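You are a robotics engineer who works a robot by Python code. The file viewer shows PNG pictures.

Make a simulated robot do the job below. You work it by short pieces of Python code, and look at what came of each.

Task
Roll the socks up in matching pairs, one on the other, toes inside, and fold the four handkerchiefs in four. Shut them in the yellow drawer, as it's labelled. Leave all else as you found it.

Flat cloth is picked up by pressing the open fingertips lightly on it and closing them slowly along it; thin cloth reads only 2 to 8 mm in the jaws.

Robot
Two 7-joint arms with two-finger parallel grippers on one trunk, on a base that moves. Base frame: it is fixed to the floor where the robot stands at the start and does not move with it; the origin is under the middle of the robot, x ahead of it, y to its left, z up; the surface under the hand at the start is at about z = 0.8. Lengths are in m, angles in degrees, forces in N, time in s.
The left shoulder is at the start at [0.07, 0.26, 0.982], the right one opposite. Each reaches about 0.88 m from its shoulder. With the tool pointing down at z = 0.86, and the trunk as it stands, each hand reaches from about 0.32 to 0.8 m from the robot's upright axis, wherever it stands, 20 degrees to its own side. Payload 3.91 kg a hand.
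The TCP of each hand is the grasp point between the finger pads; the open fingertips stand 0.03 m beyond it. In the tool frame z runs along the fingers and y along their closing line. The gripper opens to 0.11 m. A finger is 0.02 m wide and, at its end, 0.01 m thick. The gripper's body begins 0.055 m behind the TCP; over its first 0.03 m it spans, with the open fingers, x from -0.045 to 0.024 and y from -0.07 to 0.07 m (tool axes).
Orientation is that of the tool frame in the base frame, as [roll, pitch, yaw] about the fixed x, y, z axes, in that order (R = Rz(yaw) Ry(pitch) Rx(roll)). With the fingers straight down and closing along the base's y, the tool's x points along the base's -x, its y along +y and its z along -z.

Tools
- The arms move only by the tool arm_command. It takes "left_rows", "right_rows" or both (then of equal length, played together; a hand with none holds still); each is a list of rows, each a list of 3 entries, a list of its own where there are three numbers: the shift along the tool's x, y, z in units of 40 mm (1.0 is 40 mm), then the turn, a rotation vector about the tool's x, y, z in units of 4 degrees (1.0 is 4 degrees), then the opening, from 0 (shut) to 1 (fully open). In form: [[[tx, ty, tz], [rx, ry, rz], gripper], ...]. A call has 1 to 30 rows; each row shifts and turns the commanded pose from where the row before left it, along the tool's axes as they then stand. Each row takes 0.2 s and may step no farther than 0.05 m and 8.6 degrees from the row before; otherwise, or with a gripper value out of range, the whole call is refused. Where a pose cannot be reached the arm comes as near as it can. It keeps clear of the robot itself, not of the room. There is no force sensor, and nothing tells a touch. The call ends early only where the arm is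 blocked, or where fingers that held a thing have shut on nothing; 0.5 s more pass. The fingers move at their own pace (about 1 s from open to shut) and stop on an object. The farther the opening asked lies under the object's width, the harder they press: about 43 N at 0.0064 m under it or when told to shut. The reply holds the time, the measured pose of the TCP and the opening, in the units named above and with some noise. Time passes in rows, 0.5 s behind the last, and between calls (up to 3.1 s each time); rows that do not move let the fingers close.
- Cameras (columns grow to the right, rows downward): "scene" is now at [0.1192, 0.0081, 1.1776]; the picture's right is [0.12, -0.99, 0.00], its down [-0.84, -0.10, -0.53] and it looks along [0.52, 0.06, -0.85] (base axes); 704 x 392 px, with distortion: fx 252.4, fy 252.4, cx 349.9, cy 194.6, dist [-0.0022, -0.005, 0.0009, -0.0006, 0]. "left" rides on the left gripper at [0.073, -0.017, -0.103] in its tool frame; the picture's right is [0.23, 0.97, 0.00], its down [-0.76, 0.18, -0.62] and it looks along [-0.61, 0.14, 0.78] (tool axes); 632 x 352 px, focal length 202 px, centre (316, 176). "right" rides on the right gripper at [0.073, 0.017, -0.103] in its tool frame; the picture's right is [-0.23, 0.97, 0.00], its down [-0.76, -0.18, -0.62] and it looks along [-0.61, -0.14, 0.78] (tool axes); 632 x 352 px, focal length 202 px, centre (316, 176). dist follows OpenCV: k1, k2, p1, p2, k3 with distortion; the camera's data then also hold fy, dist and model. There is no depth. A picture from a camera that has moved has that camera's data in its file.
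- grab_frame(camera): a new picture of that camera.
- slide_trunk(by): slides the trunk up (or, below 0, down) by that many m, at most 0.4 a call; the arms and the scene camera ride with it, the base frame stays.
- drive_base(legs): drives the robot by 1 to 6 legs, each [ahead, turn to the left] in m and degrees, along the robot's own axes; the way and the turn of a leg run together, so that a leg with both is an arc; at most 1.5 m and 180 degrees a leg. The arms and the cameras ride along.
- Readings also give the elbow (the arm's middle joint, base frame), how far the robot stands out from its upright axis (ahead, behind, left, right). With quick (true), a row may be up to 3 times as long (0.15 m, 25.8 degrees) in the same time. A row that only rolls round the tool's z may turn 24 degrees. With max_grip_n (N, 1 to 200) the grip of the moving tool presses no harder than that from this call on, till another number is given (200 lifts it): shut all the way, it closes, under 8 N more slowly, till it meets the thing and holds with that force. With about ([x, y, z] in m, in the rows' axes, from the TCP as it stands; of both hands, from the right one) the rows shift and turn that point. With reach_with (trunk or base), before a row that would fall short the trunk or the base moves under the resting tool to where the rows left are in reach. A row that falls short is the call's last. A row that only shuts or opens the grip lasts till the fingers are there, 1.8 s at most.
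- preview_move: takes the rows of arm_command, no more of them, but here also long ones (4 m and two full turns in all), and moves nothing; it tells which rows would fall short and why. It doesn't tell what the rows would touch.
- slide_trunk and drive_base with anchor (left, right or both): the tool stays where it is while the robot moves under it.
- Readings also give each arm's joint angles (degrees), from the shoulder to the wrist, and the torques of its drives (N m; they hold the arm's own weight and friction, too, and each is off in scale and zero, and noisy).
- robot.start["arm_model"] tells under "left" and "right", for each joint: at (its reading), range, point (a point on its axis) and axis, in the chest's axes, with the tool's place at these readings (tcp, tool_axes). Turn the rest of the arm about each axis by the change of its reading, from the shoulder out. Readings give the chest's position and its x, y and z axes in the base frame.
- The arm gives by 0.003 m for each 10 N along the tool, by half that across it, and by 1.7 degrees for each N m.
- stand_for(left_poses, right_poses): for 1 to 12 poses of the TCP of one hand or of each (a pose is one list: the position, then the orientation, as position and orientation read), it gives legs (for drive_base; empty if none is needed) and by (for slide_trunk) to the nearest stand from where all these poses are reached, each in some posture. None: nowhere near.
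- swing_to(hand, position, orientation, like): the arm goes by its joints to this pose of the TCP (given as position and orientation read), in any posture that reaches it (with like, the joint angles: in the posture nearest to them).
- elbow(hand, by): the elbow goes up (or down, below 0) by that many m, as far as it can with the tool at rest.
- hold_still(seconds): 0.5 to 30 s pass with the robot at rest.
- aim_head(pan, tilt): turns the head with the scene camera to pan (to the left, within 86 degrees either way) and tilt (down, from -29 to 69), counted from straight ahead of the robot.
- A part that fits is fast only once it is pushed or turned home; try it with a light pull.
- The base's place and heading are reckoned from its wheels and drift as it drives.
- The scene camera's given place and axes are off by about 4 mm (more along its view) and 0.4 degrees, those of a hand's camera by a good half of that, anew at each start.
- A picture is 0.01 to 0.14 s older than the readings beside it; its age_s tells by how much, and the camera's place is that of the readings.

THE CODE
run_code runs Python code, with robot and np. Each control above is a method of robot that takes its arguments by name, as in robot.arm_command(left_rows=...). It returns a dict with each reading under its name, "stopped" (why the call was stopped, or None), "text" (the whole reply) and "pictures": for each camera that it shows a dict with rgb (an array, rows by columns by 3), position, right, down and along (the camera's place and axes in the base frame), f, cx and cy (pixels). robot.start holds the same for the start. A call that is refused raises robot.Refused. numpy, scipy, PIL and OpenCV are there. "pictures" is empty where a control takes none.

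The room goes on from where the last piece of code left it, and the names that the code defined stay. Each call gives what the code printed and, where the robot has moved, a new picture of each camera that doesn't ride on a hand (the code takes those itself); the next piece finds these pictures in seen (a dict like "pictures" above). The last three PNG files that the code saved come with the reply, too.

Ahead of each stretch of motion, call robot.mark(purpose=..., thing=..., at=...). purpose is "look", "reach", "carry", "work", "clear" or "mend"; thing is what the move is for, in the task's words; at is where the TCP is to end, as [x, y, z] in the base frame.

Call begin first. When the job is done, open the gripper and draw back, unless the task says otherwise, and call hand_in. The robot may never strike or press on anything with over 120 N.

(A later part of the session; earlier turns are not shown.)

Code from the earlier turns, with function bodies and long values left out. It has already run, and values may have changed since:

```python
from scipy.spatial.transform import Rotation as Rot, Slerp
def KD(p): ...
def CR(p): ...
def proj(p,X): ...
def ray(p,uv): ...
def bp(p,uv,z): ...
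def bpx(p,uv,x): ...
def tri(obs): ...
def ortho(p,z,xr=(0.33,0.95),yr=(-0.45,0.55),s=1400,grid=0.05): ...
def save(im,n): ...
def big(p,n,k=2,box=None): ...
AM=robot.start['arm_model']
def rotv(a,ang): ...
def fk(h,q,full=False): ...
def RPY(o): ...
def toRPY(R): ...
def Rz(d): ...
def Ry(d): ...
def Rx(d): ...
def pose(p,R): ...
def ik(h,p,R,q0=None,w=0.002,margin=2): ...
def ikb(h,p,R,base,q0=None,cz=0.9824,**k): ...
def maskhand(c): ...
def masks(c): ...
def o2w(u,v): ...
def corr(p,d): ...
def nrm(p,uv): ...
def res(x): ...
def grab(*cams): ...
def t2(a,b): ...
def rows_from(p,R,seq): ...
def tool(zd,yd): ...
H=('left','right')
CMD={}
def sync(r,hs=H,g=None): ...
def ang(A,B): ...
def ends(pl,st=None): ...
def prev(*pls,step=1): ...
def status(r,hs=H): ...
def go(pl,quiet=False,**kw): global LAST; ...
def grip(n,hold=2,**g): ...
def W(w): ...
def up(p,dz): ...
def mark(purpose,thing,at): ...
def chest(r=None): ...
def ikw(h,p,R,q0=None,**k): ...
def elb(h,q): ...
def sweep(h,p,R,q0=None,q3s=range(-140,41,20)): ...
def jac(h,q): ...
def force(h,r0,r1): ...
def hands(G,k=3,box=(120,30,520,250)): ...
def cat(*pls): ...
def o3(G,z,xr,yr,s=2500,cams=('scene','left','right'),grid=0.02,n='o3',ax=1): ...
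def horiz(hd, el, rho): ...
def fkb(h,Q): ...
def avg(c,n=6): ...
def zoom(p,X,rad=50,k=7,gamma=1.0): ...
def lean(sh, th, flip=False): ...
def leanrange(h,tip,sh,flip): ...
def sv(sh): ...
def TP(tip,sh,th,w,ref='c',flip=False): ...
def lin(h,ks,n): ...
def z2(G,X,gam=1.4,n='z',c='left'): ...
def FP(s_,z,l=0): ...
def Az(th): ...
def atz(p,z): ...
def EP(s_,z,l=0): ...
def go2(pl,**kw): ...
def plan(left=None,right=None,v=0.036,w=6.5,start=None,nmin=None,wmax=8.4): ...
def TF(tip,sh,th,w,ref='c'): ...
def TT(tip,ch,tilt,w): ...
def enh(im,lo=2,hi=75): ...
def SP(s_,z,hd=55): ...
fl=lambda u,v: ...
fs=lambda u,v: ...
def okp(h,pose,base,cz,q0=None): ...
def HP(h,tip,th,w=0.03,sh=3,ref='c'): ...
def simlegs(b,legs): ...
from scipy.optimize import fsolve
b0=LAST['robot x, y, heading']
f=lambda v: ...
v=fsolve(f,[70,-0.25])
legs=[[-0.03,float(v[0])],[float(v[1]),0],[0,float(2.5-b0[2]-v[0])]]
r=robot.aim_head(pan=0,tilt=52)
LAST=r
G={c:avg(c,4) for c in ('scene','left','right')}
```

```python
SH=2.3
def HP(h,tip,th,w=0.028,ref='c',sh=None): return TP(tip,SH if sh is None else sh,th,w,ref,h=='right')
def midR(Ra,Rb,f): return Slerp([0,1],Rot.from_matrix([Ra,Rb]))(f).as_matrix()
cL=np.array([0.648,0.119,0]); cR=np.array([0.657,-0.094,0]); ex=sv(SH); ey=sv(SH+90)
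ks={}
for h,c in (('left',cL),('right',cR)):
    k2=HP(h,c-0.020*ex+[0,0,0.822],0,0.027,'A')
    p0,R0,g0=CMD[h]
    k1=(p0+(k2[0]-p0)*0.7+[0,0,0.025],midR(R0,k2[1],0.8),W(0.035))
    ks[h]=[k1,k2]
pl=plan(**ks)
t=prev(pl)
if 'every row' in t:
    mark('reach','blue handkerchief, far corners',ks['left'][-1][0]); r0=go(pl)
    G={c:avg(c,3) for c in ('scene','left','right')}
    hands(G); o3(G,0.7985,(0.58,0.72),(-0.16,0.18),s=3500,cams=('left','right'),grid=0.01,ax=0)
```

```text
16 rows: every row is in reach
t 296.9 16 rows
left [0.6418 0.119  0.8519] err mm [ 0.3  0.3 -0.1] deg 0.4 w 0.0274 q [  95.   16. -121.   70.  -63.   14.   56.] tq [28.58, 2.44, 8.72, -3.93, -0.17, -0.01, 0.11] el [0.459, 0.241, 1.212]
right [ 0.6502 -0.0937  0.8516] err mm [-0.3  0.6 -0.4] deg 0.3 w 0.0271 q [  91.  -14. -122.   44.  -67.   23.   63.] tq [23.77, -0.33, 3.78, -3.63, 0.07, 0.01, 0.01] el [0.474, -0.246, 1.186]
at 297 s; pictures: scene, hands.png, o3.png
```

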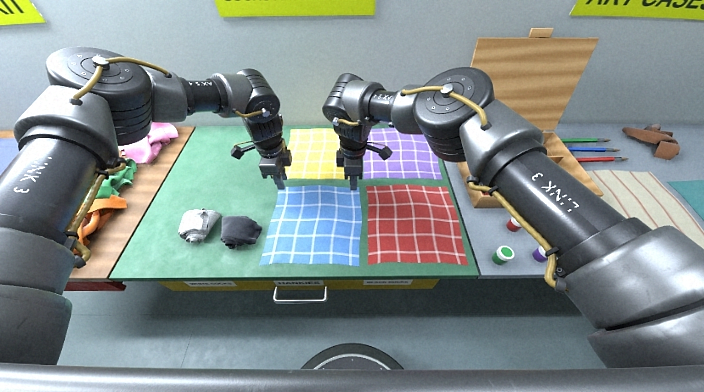

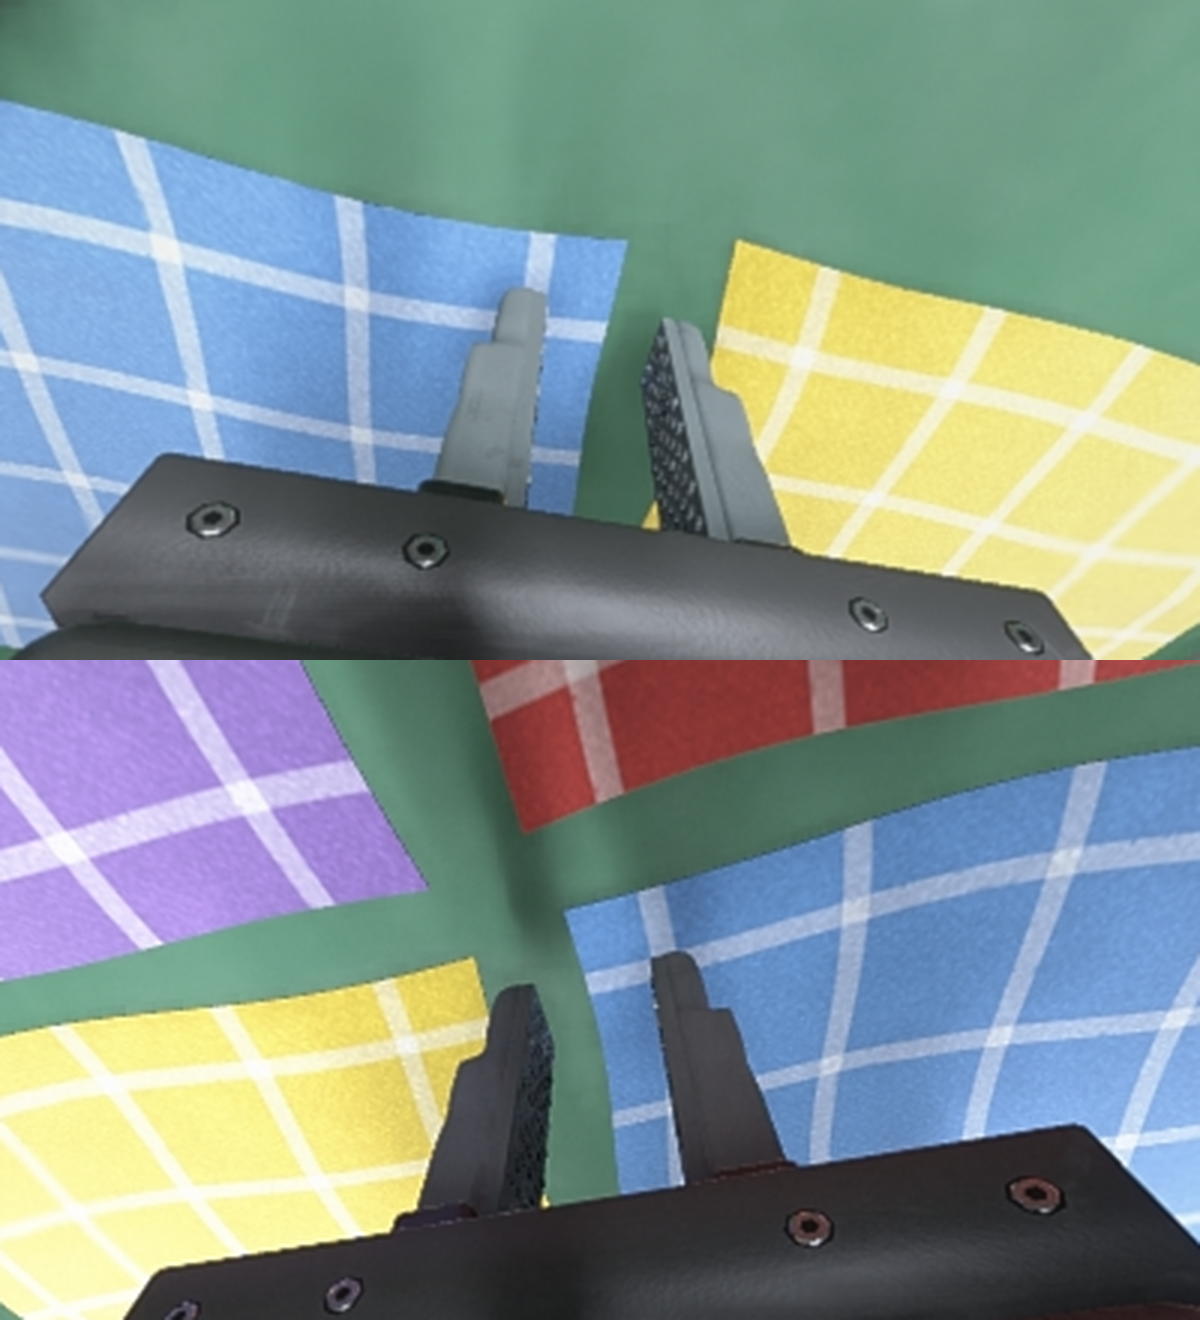

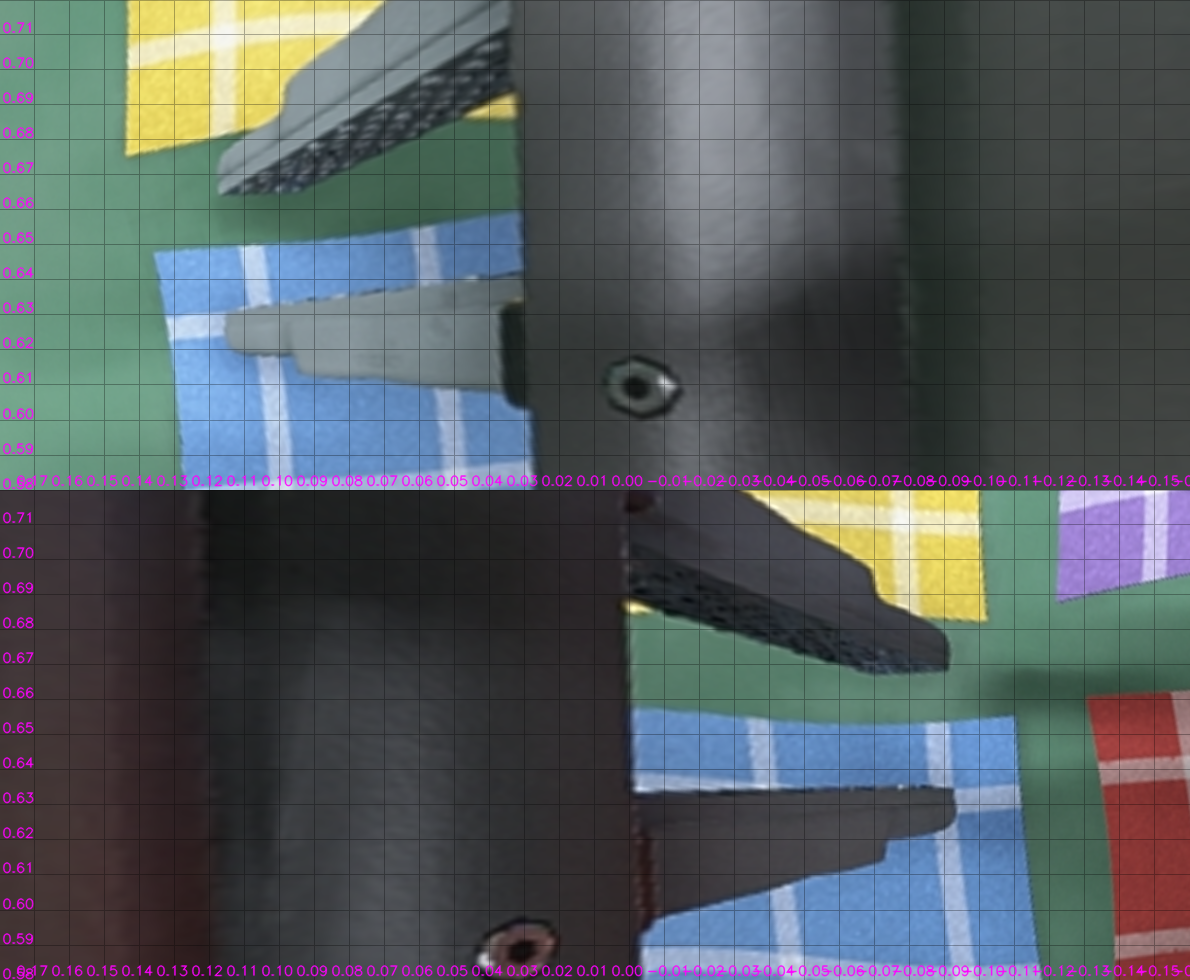

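```python
cL=np.array([0.649,0.119,0]); cR=np.array([0.654,-0.094,0]); C={'left':cL,'right':cR}
def both(fn,n): 
    out={}
    for h in H: out.update(lin(h,fn(h),n))
    return out
pa=both(lambda h:[HP(h,C[h]-0.020*ex+[0,0,0.806],1,0.027,'A'),HP(h,C[h]-0.020*ex+[0,0,0.8002],1,0.027,'A')],[2,2])
mark('reach','blue handkerchief, far corners',pa['left'][-1][0]); r1=go(pa)
print(force('left',r0,r1).round(1),force('right',r0,r1).round(1))
pb=both(lambda h:[HP(h,C[h]-0.019*ex+[0,0,0.8002],1,0.0,'A')]*2,[7,1])
mark('work','blue handkerchief: pinch the far corners',pb['left'][-1][0]); r2=go(pb)
G=grab('left','right'); hands(G)
```

```text
t 298.1 4 rows
left [0.6433 0.1188 0.831 ] err mm [0.3 0.  1. ] deg 0.2 w 0.0274 q [  92.   15. -122.   67.  -62.   15.   54.] tq [26.45, 1.51, 7.17, -3.98, -0.12, 0.16, 0.12] el [0.462, 0.233, 1.196]
right [ 0.6479 -0.0938  0.831 ] err mm [-0.1  0.4  1. ] deg 0.3 w 0.0267 q [  88.  -15. -124.   40.  -66.   25.   61.] tq [21.55, -0.54, 3.54, -3.01, -0.04, 0.03, 0.1] el [0.4701, -0.238, 1.168]
[-0.8  0.4  4.8] [ 0.7 -0.1  3.6]
t 299.8 8 rows
left [0.6305 0.1181 0.8312] err mm [-0.  -0.2  1. ] deg 0.4 w 0.0 q [  93.   17. -121.   72.  -62.   12.   56.] tq [25.45, 2.12, 7.31, -3.39, -0.23, 0.29, 0.12] el [0.459, 0.244, 1.198]
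right [ 0.6354 -0.0942  0.8312] err mm [-0.1  0.5  1. ] deg 0.3 w 0.0007 q [  89.  -12. -121.   48.  -66.   20.   64.] tq [22.11, 0.12, 4.62, -2.28, -0.17, 0.09, 0.06] el [0.477, -0.254, 1.174]
at 300 s; pictures: scene, hands.png
```

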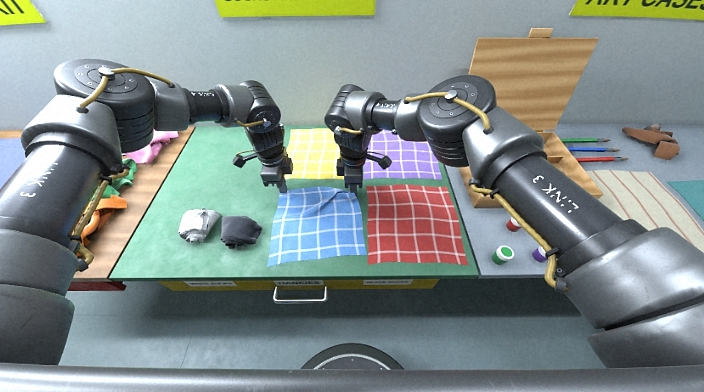

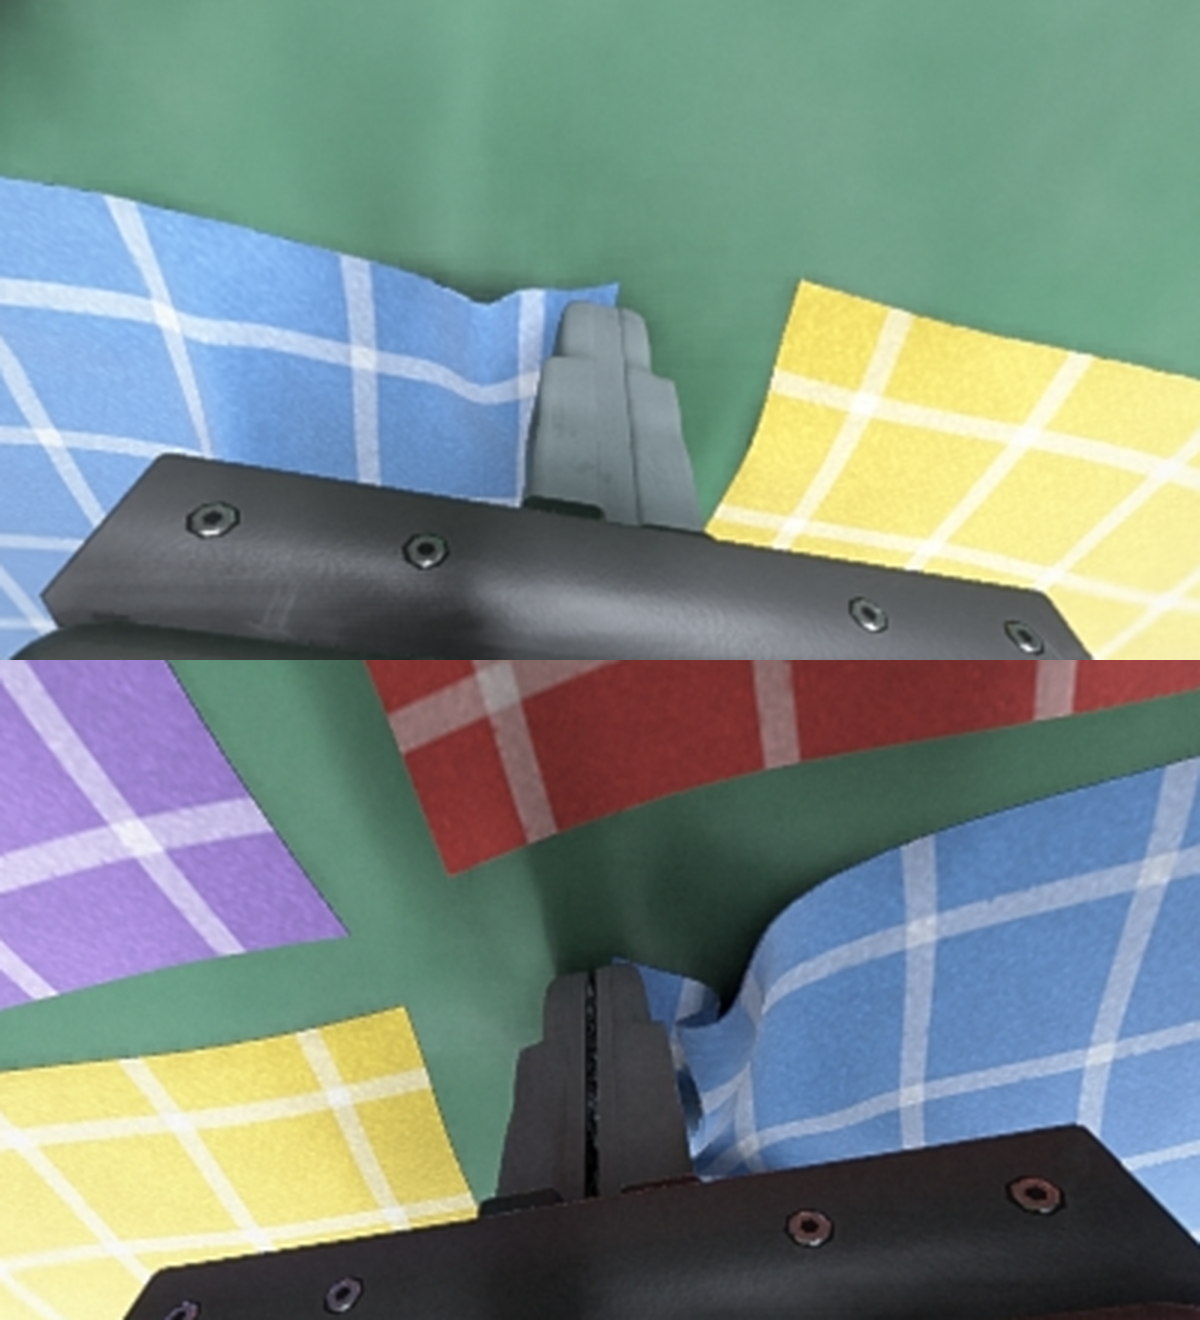

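```python
G={c:avg(c,4) for c in ('scene','left','right')}
o3(G,0.7985,(0.37,0.72),(-0.16,0.18),s=1600,cams=('scene','left','right'),grid=0.02)
save(np.vstack([G['left']['rgb'],G['right']['rgb']]),'hands')
```

```text
at 300 s; pictures: o3.png, hands.png
```

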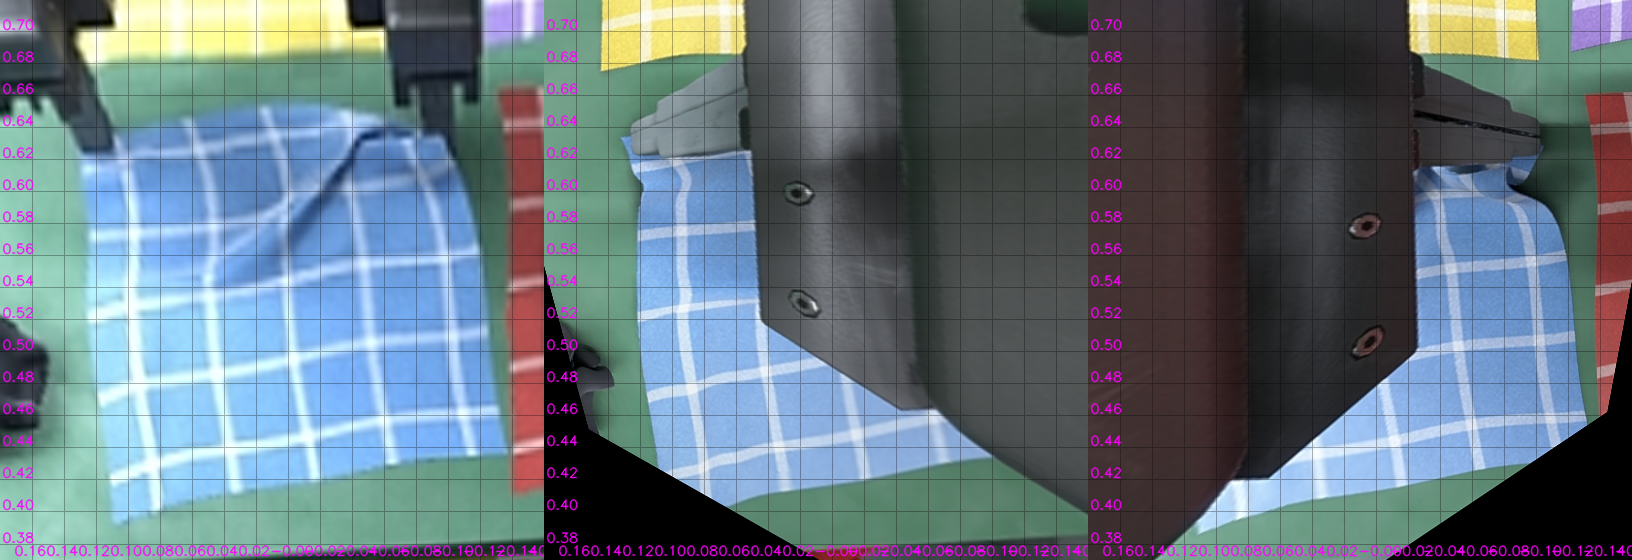

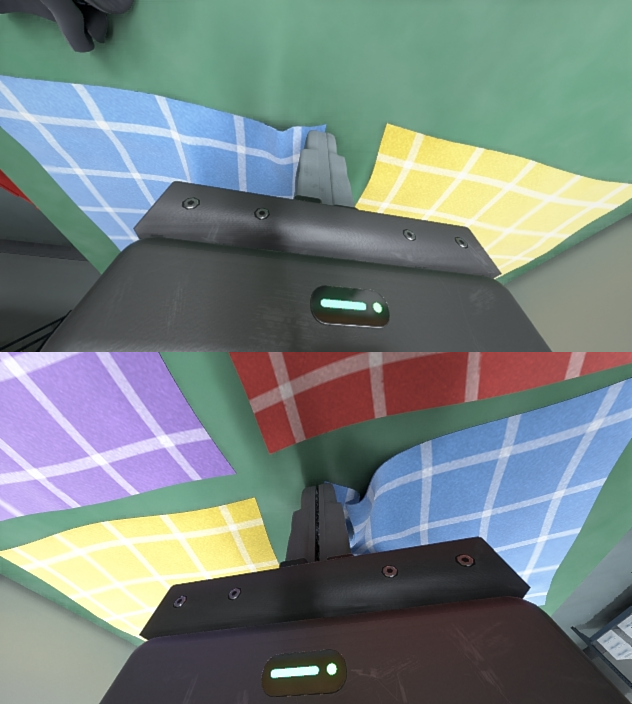

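```python
pl=both(lambda h:[HP(h,C[h]-0.019*ex+[0,0,0.812],0,0.0,'B'),HP(h,C[h]-0.019*ex+[0,0,0.826],0,0.042,'B')],[2,4])
mark('mend','blue handkerchief, far corners',pl['left'][-1][0]); r0=go(pl)
G={c:avg(c,4) for c in ('scene','left','right')}
o3(G,0.7985,(0.37,0.72),(-0.16,0.18),s=1600,cams=('scene','left','right'),grid=0.02); hands(G)
```

```text
t 301.4 6 rows
left [0.6091 0.1176 0.8568] err mm [0.1 0.2 0.8] deg 0.2 w 0.0419 q [  96.   20. -118.   82.  -64.    9.   61.] tq [26.95, 2.08, 9.1, -3.65, -0.26, 0.21, 0.11] el [0.451, 0.267, 1.218]
right [ 0.6146 -0.0954  0.8563] err mm [0.6 0.2 0.3] deg 0.4 w 0.0419 q [  92.   -8. -115.   61.  -68.   13.   71.] tq [22.62, 0.1, 5.25, -2.35, -0.05, 0.04, 0.02] el [0.486, -0.282, 1.197]
at 302 s; pictures: scene, o3.png, hands.png
```

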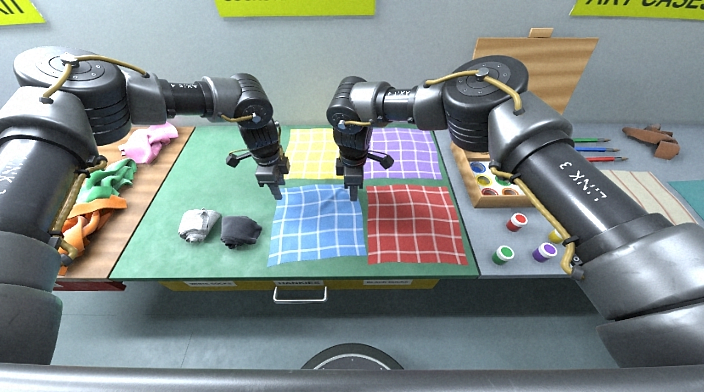

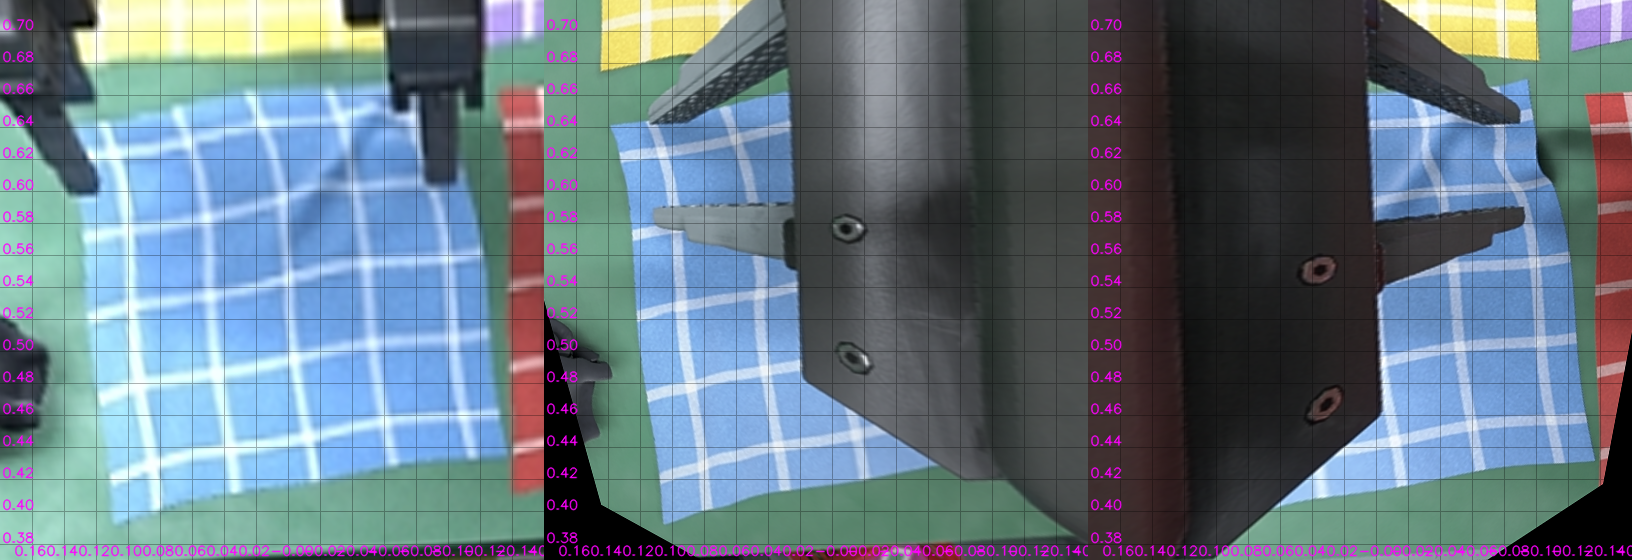

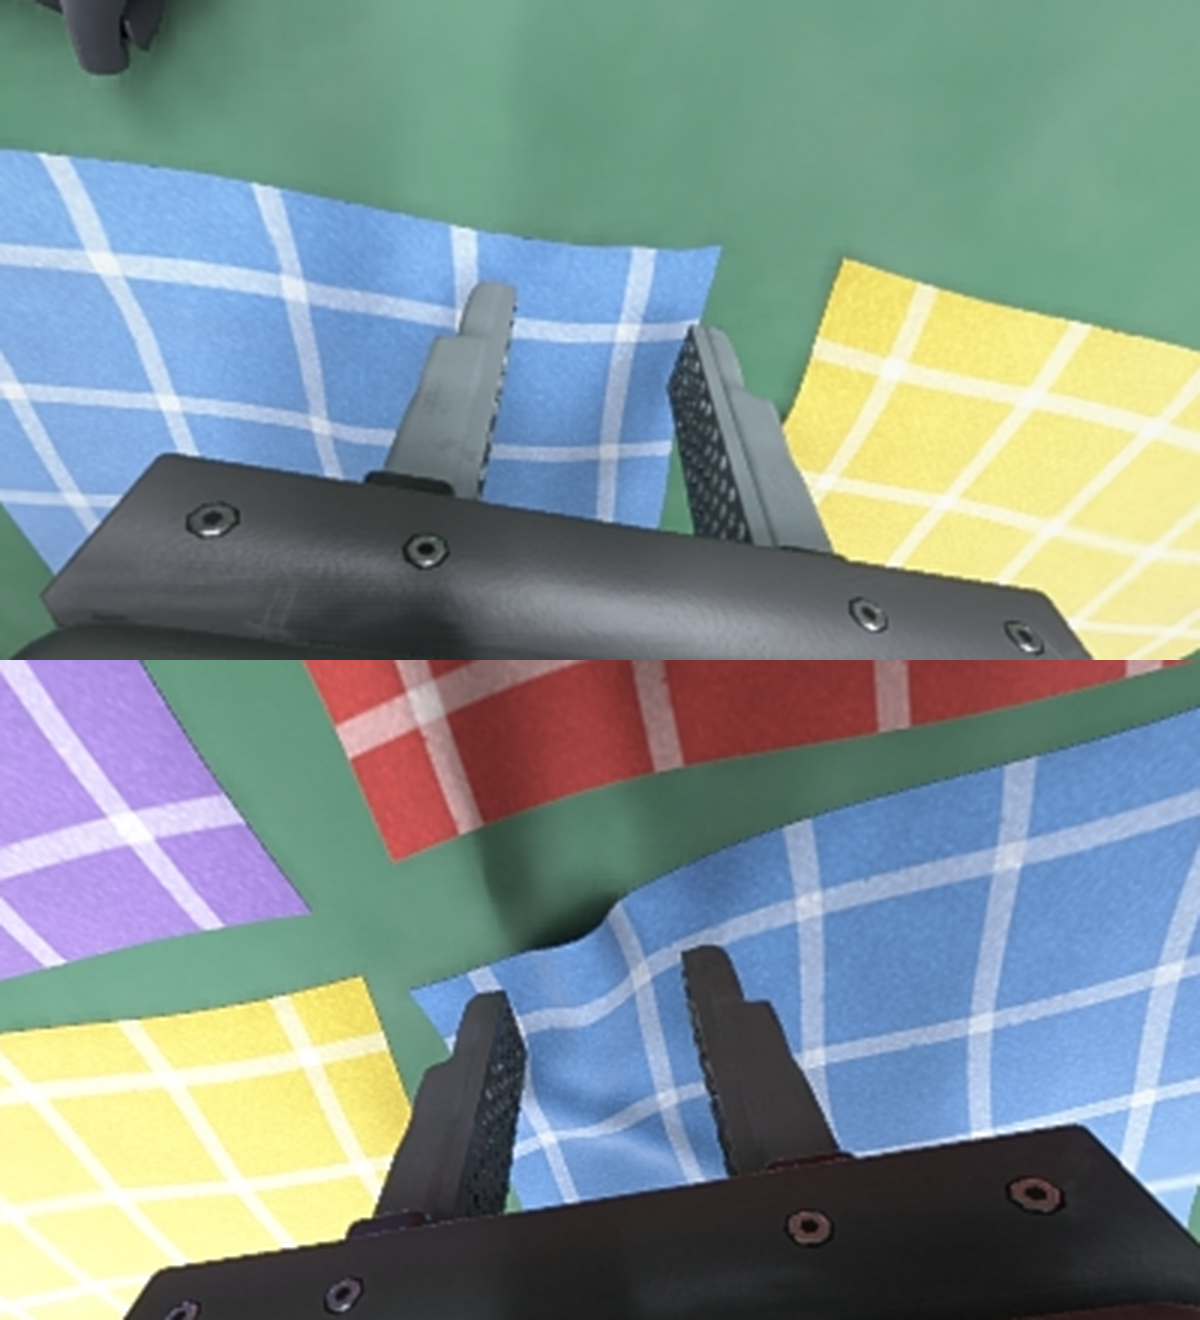

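```python
SH=8; ex=sv(SH); ey=sv(SH+90)
C={'left':np.array([0.643,0.122,0]),'right':np.array([0.667,-0.078,0])}
pa=both(lambda h:[HP(h,C[h]-0.009*ex+[0,0,0.812],0,0.042,'B'),HP(h,C[h]-0.009*ex+[0,0,0.8008],0,0.042,'B')],[3,3])
t=prev(pa)
mark('reach','blue handkerchief, far corners',pa['left'][-1][0]); r1=go(pa)
print(force('left',r0,r1).round(1),force('right',r0,r1).round(1))
for h in H:
    Rm=RPY(r1[h+'_orientation']); print(h,'tilt of y',np.degrees(Rm[2,1]).round(2),'tilt of x',np.degrees(Rm[2,0]).round(2))
G=grab('left','right'); hands(G)
```

```text
6 rows: every row is in reach
t 303.1 6 rows
left [0.6136 0.1178 0.8315] err mm [ 0.3 -0.   0.7] deg 0.2 w 0.0419 q [  92.   20. -118.   78.  -63.    8.   65.] tq [26.14, 1.84, 8.27, -3.7, -0.13, 0.03, 0.1] el [0.453, 0.261, 1.197]
right [ 0.6378 -0.0816  0.8316] err mm [0.5 0.6 0.8] deg 0.3 w 0.0419 q [  89.  -14. -122.   45.  -66.   21.   59.] tq [23.11, -0.24, 4.21, -2.59, 0.08, -0.14, 0.05] el [0.471, -0.24, 1.173]
[-0.8 -0.   2.4] [-1.  -0.1  0.2]
left tilt of y -0.1 tilt of x -0.1
right tilt of y 0.1 tilt of x 0.2
at 303 s; pictures: scene, hands.png
```

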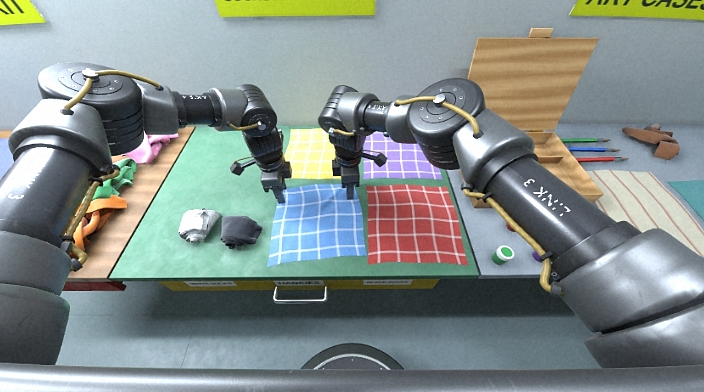

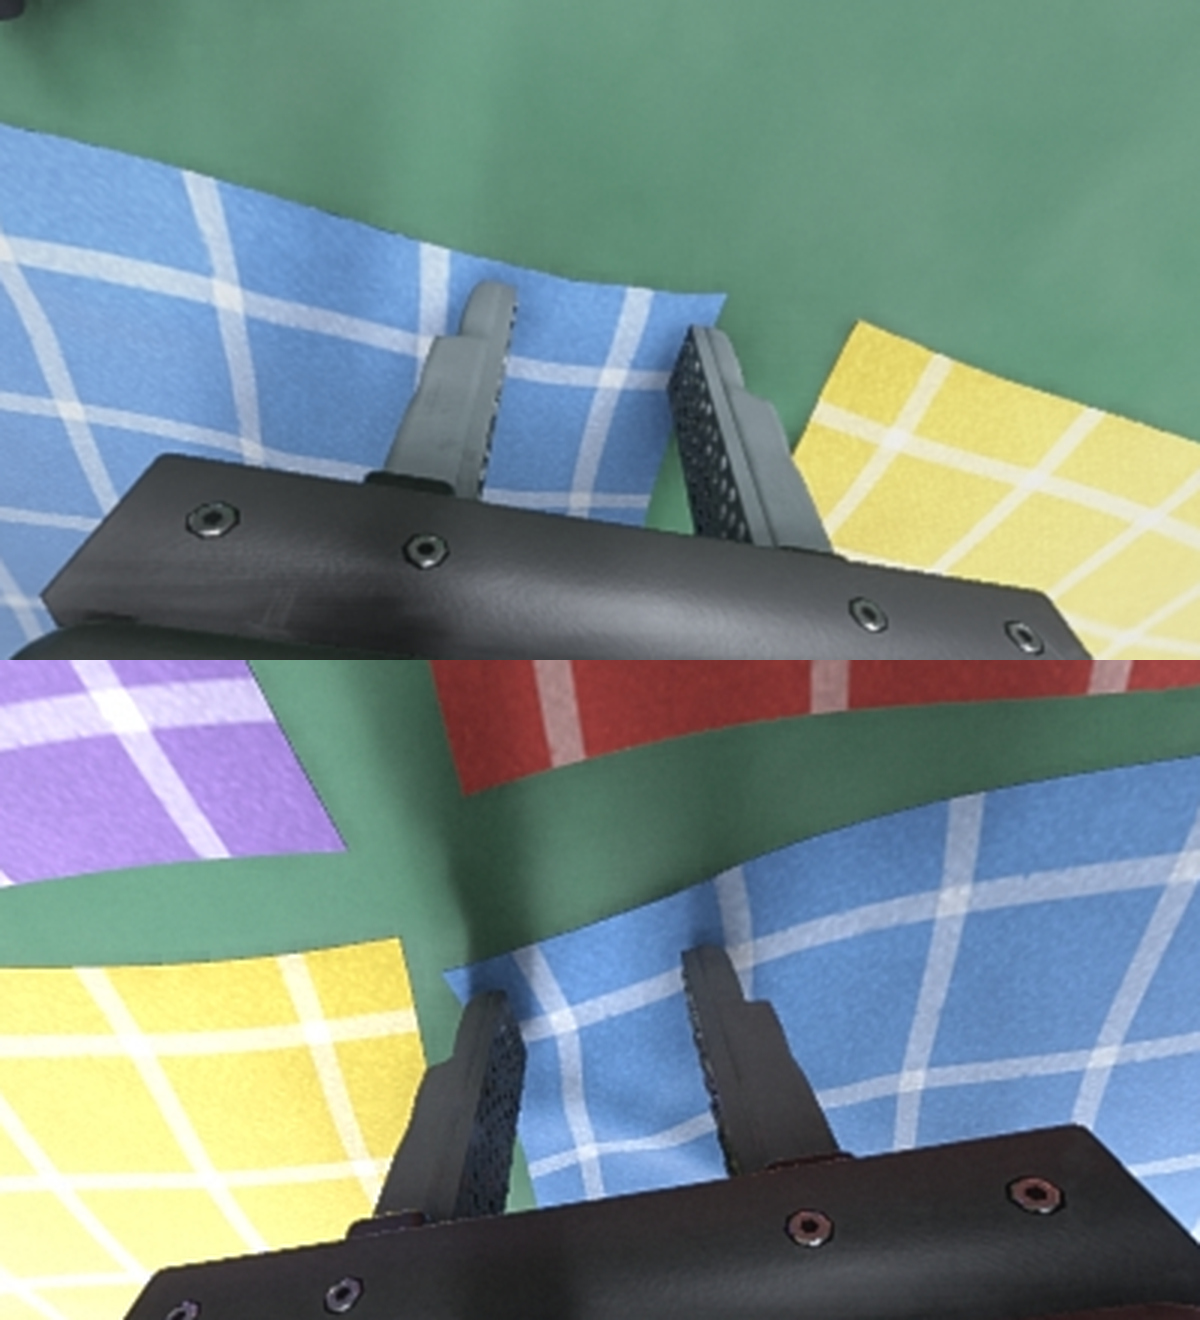

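```python
pb=grip(8,1,left=0.0,right=0.0)
mark('work','blue handkerchief: pinch the far corners',pb['left'][-1][0]); r2=go(pb)
G=grab('left','right'); hands(G)
```

```text
t 306.7 9 rows
left [0.6129 0.1181 0.8313] err mm [-0.4  0.3  0.5] deg 0.2 w 0.0017 q [  92.   20. -118.   78.  -63.    7.   65.] tq [25.49, 1.98, 8.3, -3.11, -0.22, 0.18, 0.15] el [0.453, 0.263, 1.197]
right [ 0.6373 -0.0817  0.8313] err mm [0.  0.5 0.5] deg 0.3 w 0.0017 q [  89.  -14. -122.   45.  -66.   21.   59.] tq [22.08, -0.2, 3.89, -2.58, 0.05, -0.04, 0.02] el [0.472, -0.24, 1.172]
at 307 s; pictures: scene, hands.png
```

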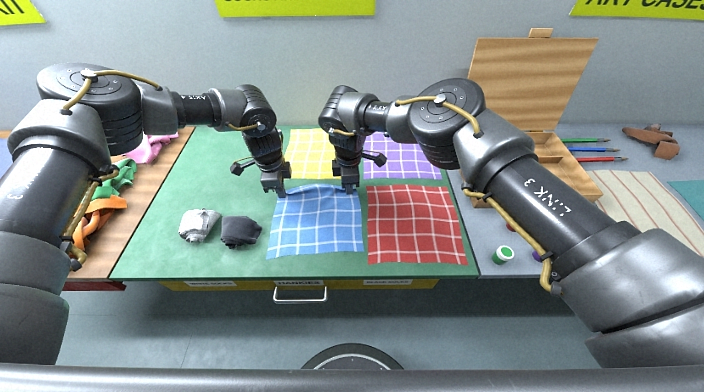

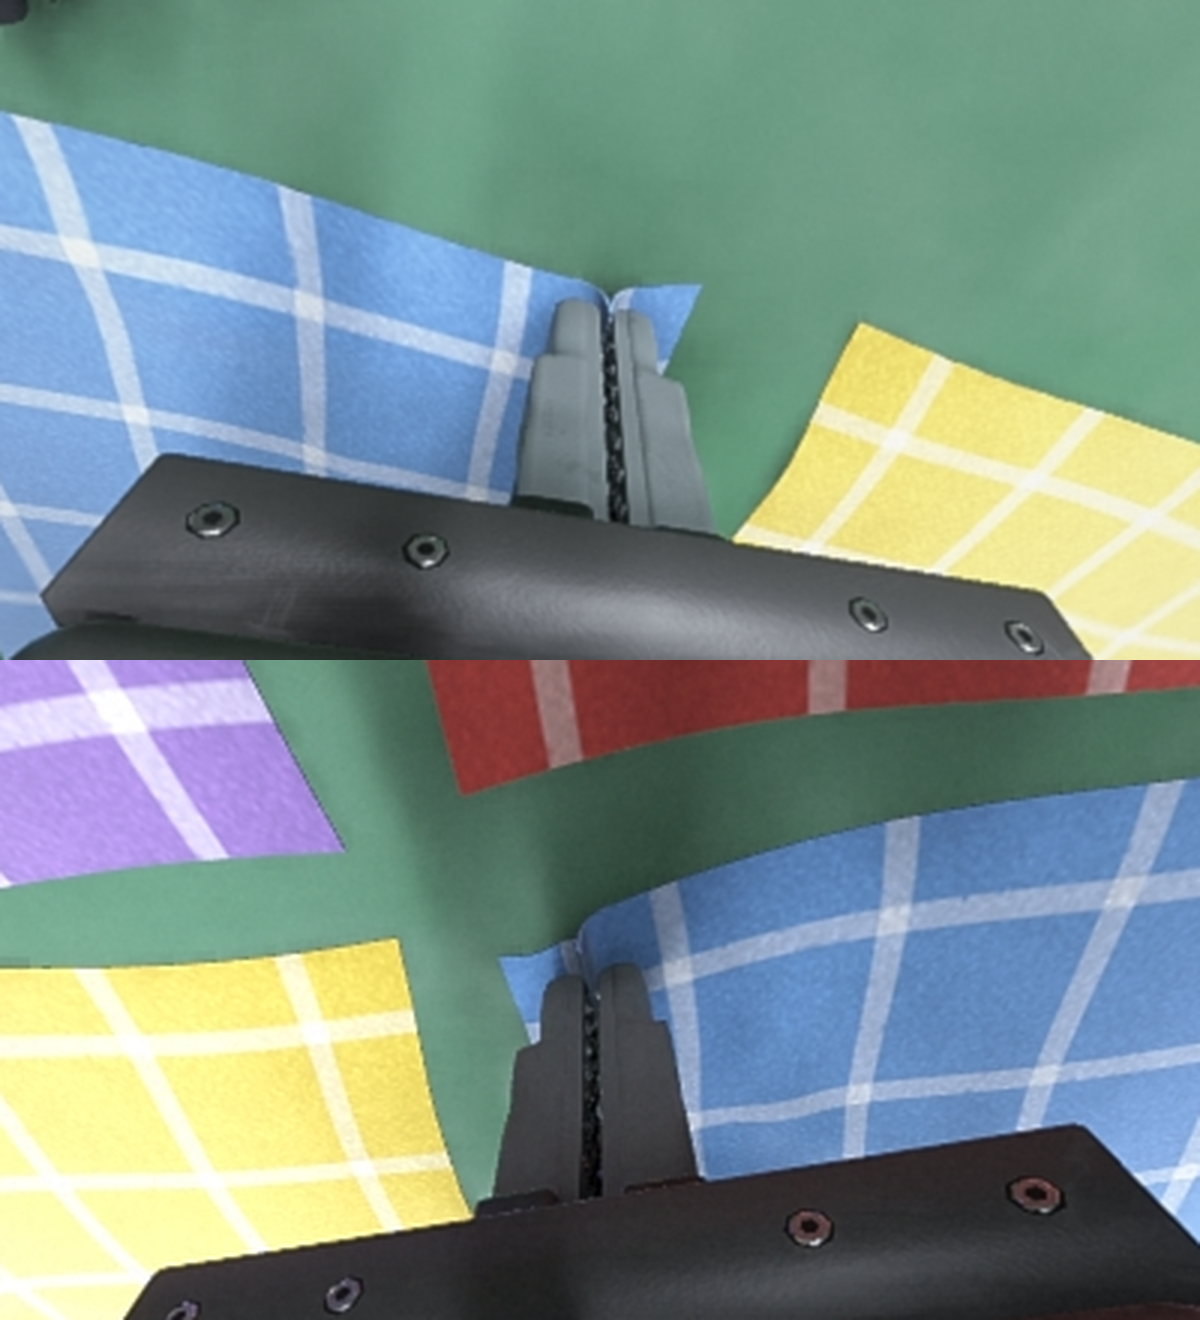

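```python
P0={h:CMD[h][0]+0.03*CMD[h][1][:,2] for h in H}
ks={h:[HP(h,atz(P0[h]-0.015*ex,0.828),-2,0),HP(h,atz(P0[h]-0.06*ex,0.865),-8,0),HP(h,atz(P0[h]-0.115*ex,0.862),-18,0)] for h in H}
pl=plan(**ks,v=0.022)
t=prev(pl)
if 'every row' in t:
    mark('work','blue handkerchief: first fold',ks['left'][-1][0]); r0=go(pl)
    G={c:avg(c,3) for c in ('scene','left','right')}
    o3(G,0.7985,(0.37,0.72),(-0.16,0.18),s=1600,cams=('scene','left','right'),grid=0.02); hands(G)
```

```text
9 rows: every row is in reach
t 309.0 9 rows
left [0.4905 0.1008 0.8905] err mm [ 0.3  0.3 -0. ] deg 0.1 w 0.0017 q [ 100.   26. -118.  127.  -70.  -23.  104.] tq [22.35, 1.64, 9.04, -2.09, -0.37, -0.27, 0.11] el [0.435, 0.299, 1.246]
right [ 0.5147 -0.0988  0.8903] err mm [ 0.5  0.7 -0.2] deg 0.2 w 0.0017 q [  99.   -2. -113.  106.  -69.  -15.  102.] tq [19.95, 0.97, 6.9, -1.12, -0.1, -0.22, 0.04] el [0.49, -0.315, 1.243]
at 309 s; pictures: scene, o3.png, hands.png
```

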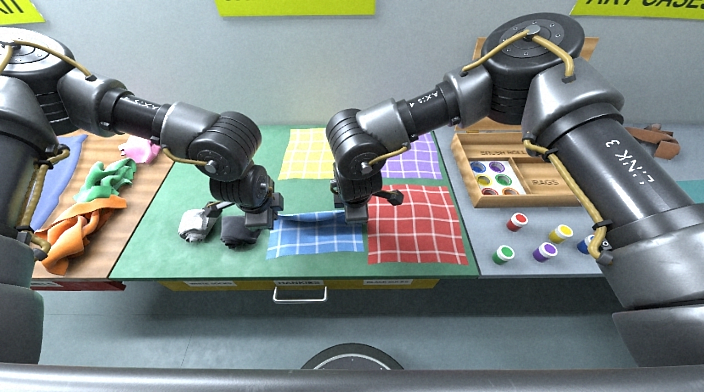

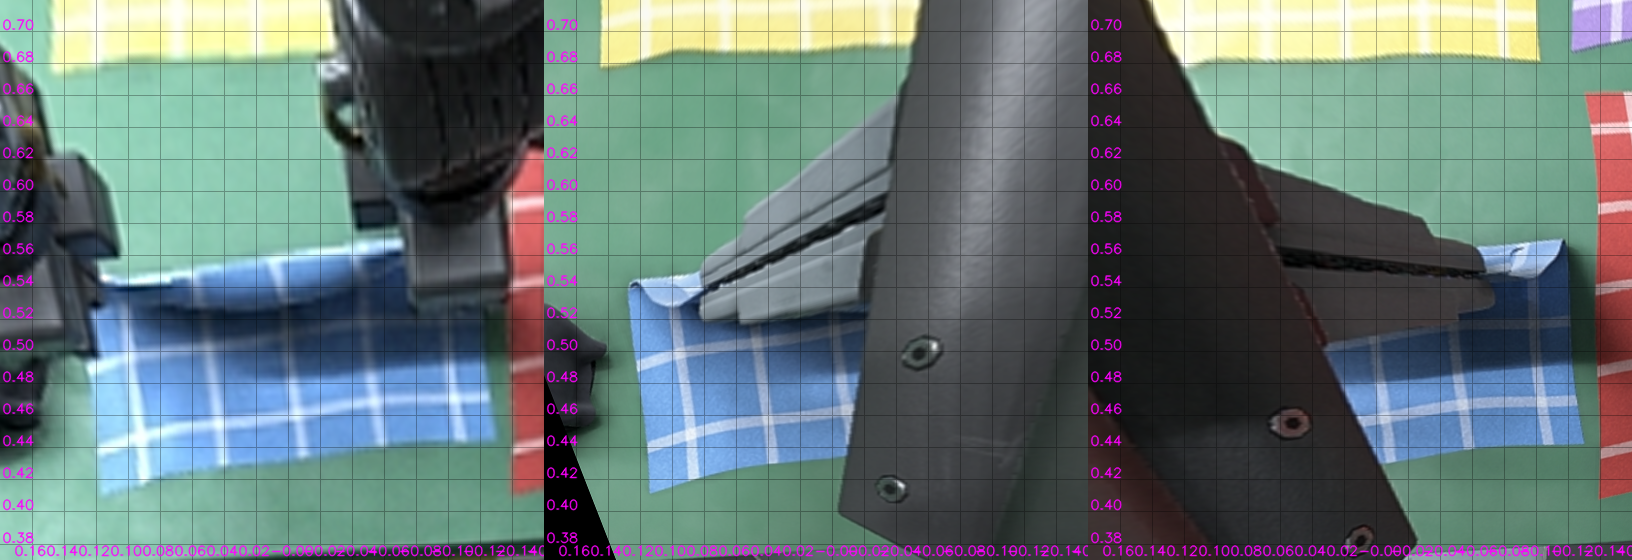

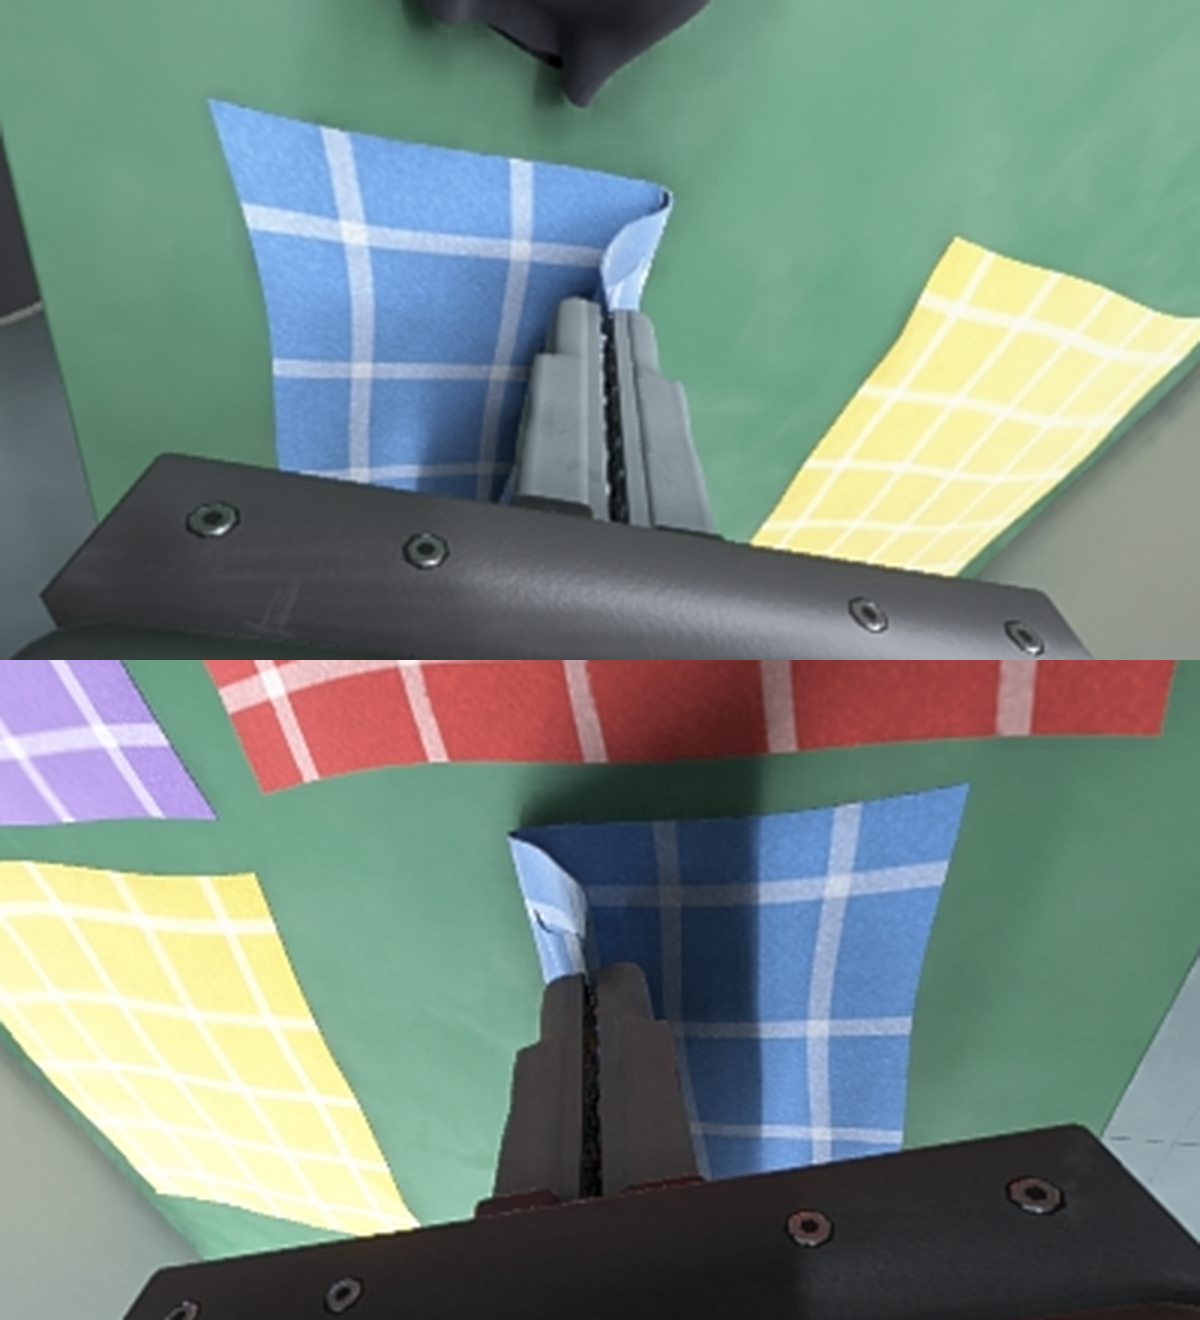

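```python
Ss=avg('scene',10)
big(Ss,'s',7,(245,185,385,270))
```

```text
at 309 s; pictures: s.png
```

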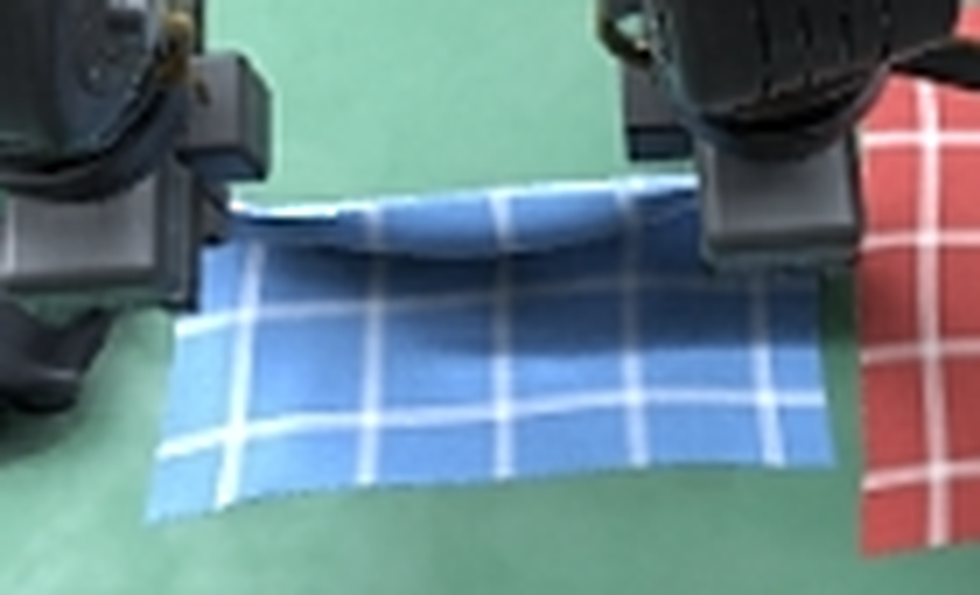

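```python
SH=7; ex=sv(SH); ey=sv(SH+90)
T={'left':np.array([0.454,0.1045,0]),'right':np.array([0.488,-0.102,0])}
for l in (-32,-28,-24,-20):
    ks={h:[HP(h,T[h]+0.016*ex+[0,0,0.838],(l-18)/2,0),HP(h,T[h]+[0,0,0.812],l,0)] for h in H}
    pa=plan(**ks,v=0.018)
    ks={h:[HP(h,T[h]+[0,0,0.812],l,0.03,'A'),HP(h,T[h]-0.018*ex+[0,0,0.835],l+4,0.042,'A'),HP(h,T[h]-0.022*ex+[0,0,0.875],l+12,0.042,'A')] for h in H}
    pb=plan(**ks,v=0.018,start=ends(pa))
    t=prev(pa,pb)
    if 'every row' in t: break
print(l)
if 'every row' in t:
    mark('work','blue handkerchief: first fold',pa['left'][-1][0]); r0=go(pa)
    G={c:avg(c,2) for c in ('scene','left','right')}
    o3(G,0.7995,(0.37,0.66),(-0.16,0.18),s=1600,cams=('scene','left','right'),grid=0.02); hands(G)
```

```text
13 rows: every row is in reach
-32
t 310.7 6 rows
left [0.4383 0.1026 0.8372] err mm [ 0.1  0.  -0.2] deg 0.1 w 0.0017 q [  96.    5. -141.  137.  -75.  -54.  141.] tq [20.03, 2.09, 4.74, -1.14, -0.78, -0.22, 0.1] el [0.471, 0.175, 1.212]
right [ 0.4721 -0.1035  0.8367] err mm [-0.1  0.4 -0.7] deg 0.4 w 0.0017 q [  95.  -14. -125.  114.  -74.  -37.  127.] tq [17.74, 1.08, 5.84, -0.21, -0.71, -0.32, 0.02] el [0.474, -0.244, 1.208]
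at 311 s; pictures: scene, o3.png, hands.png
```

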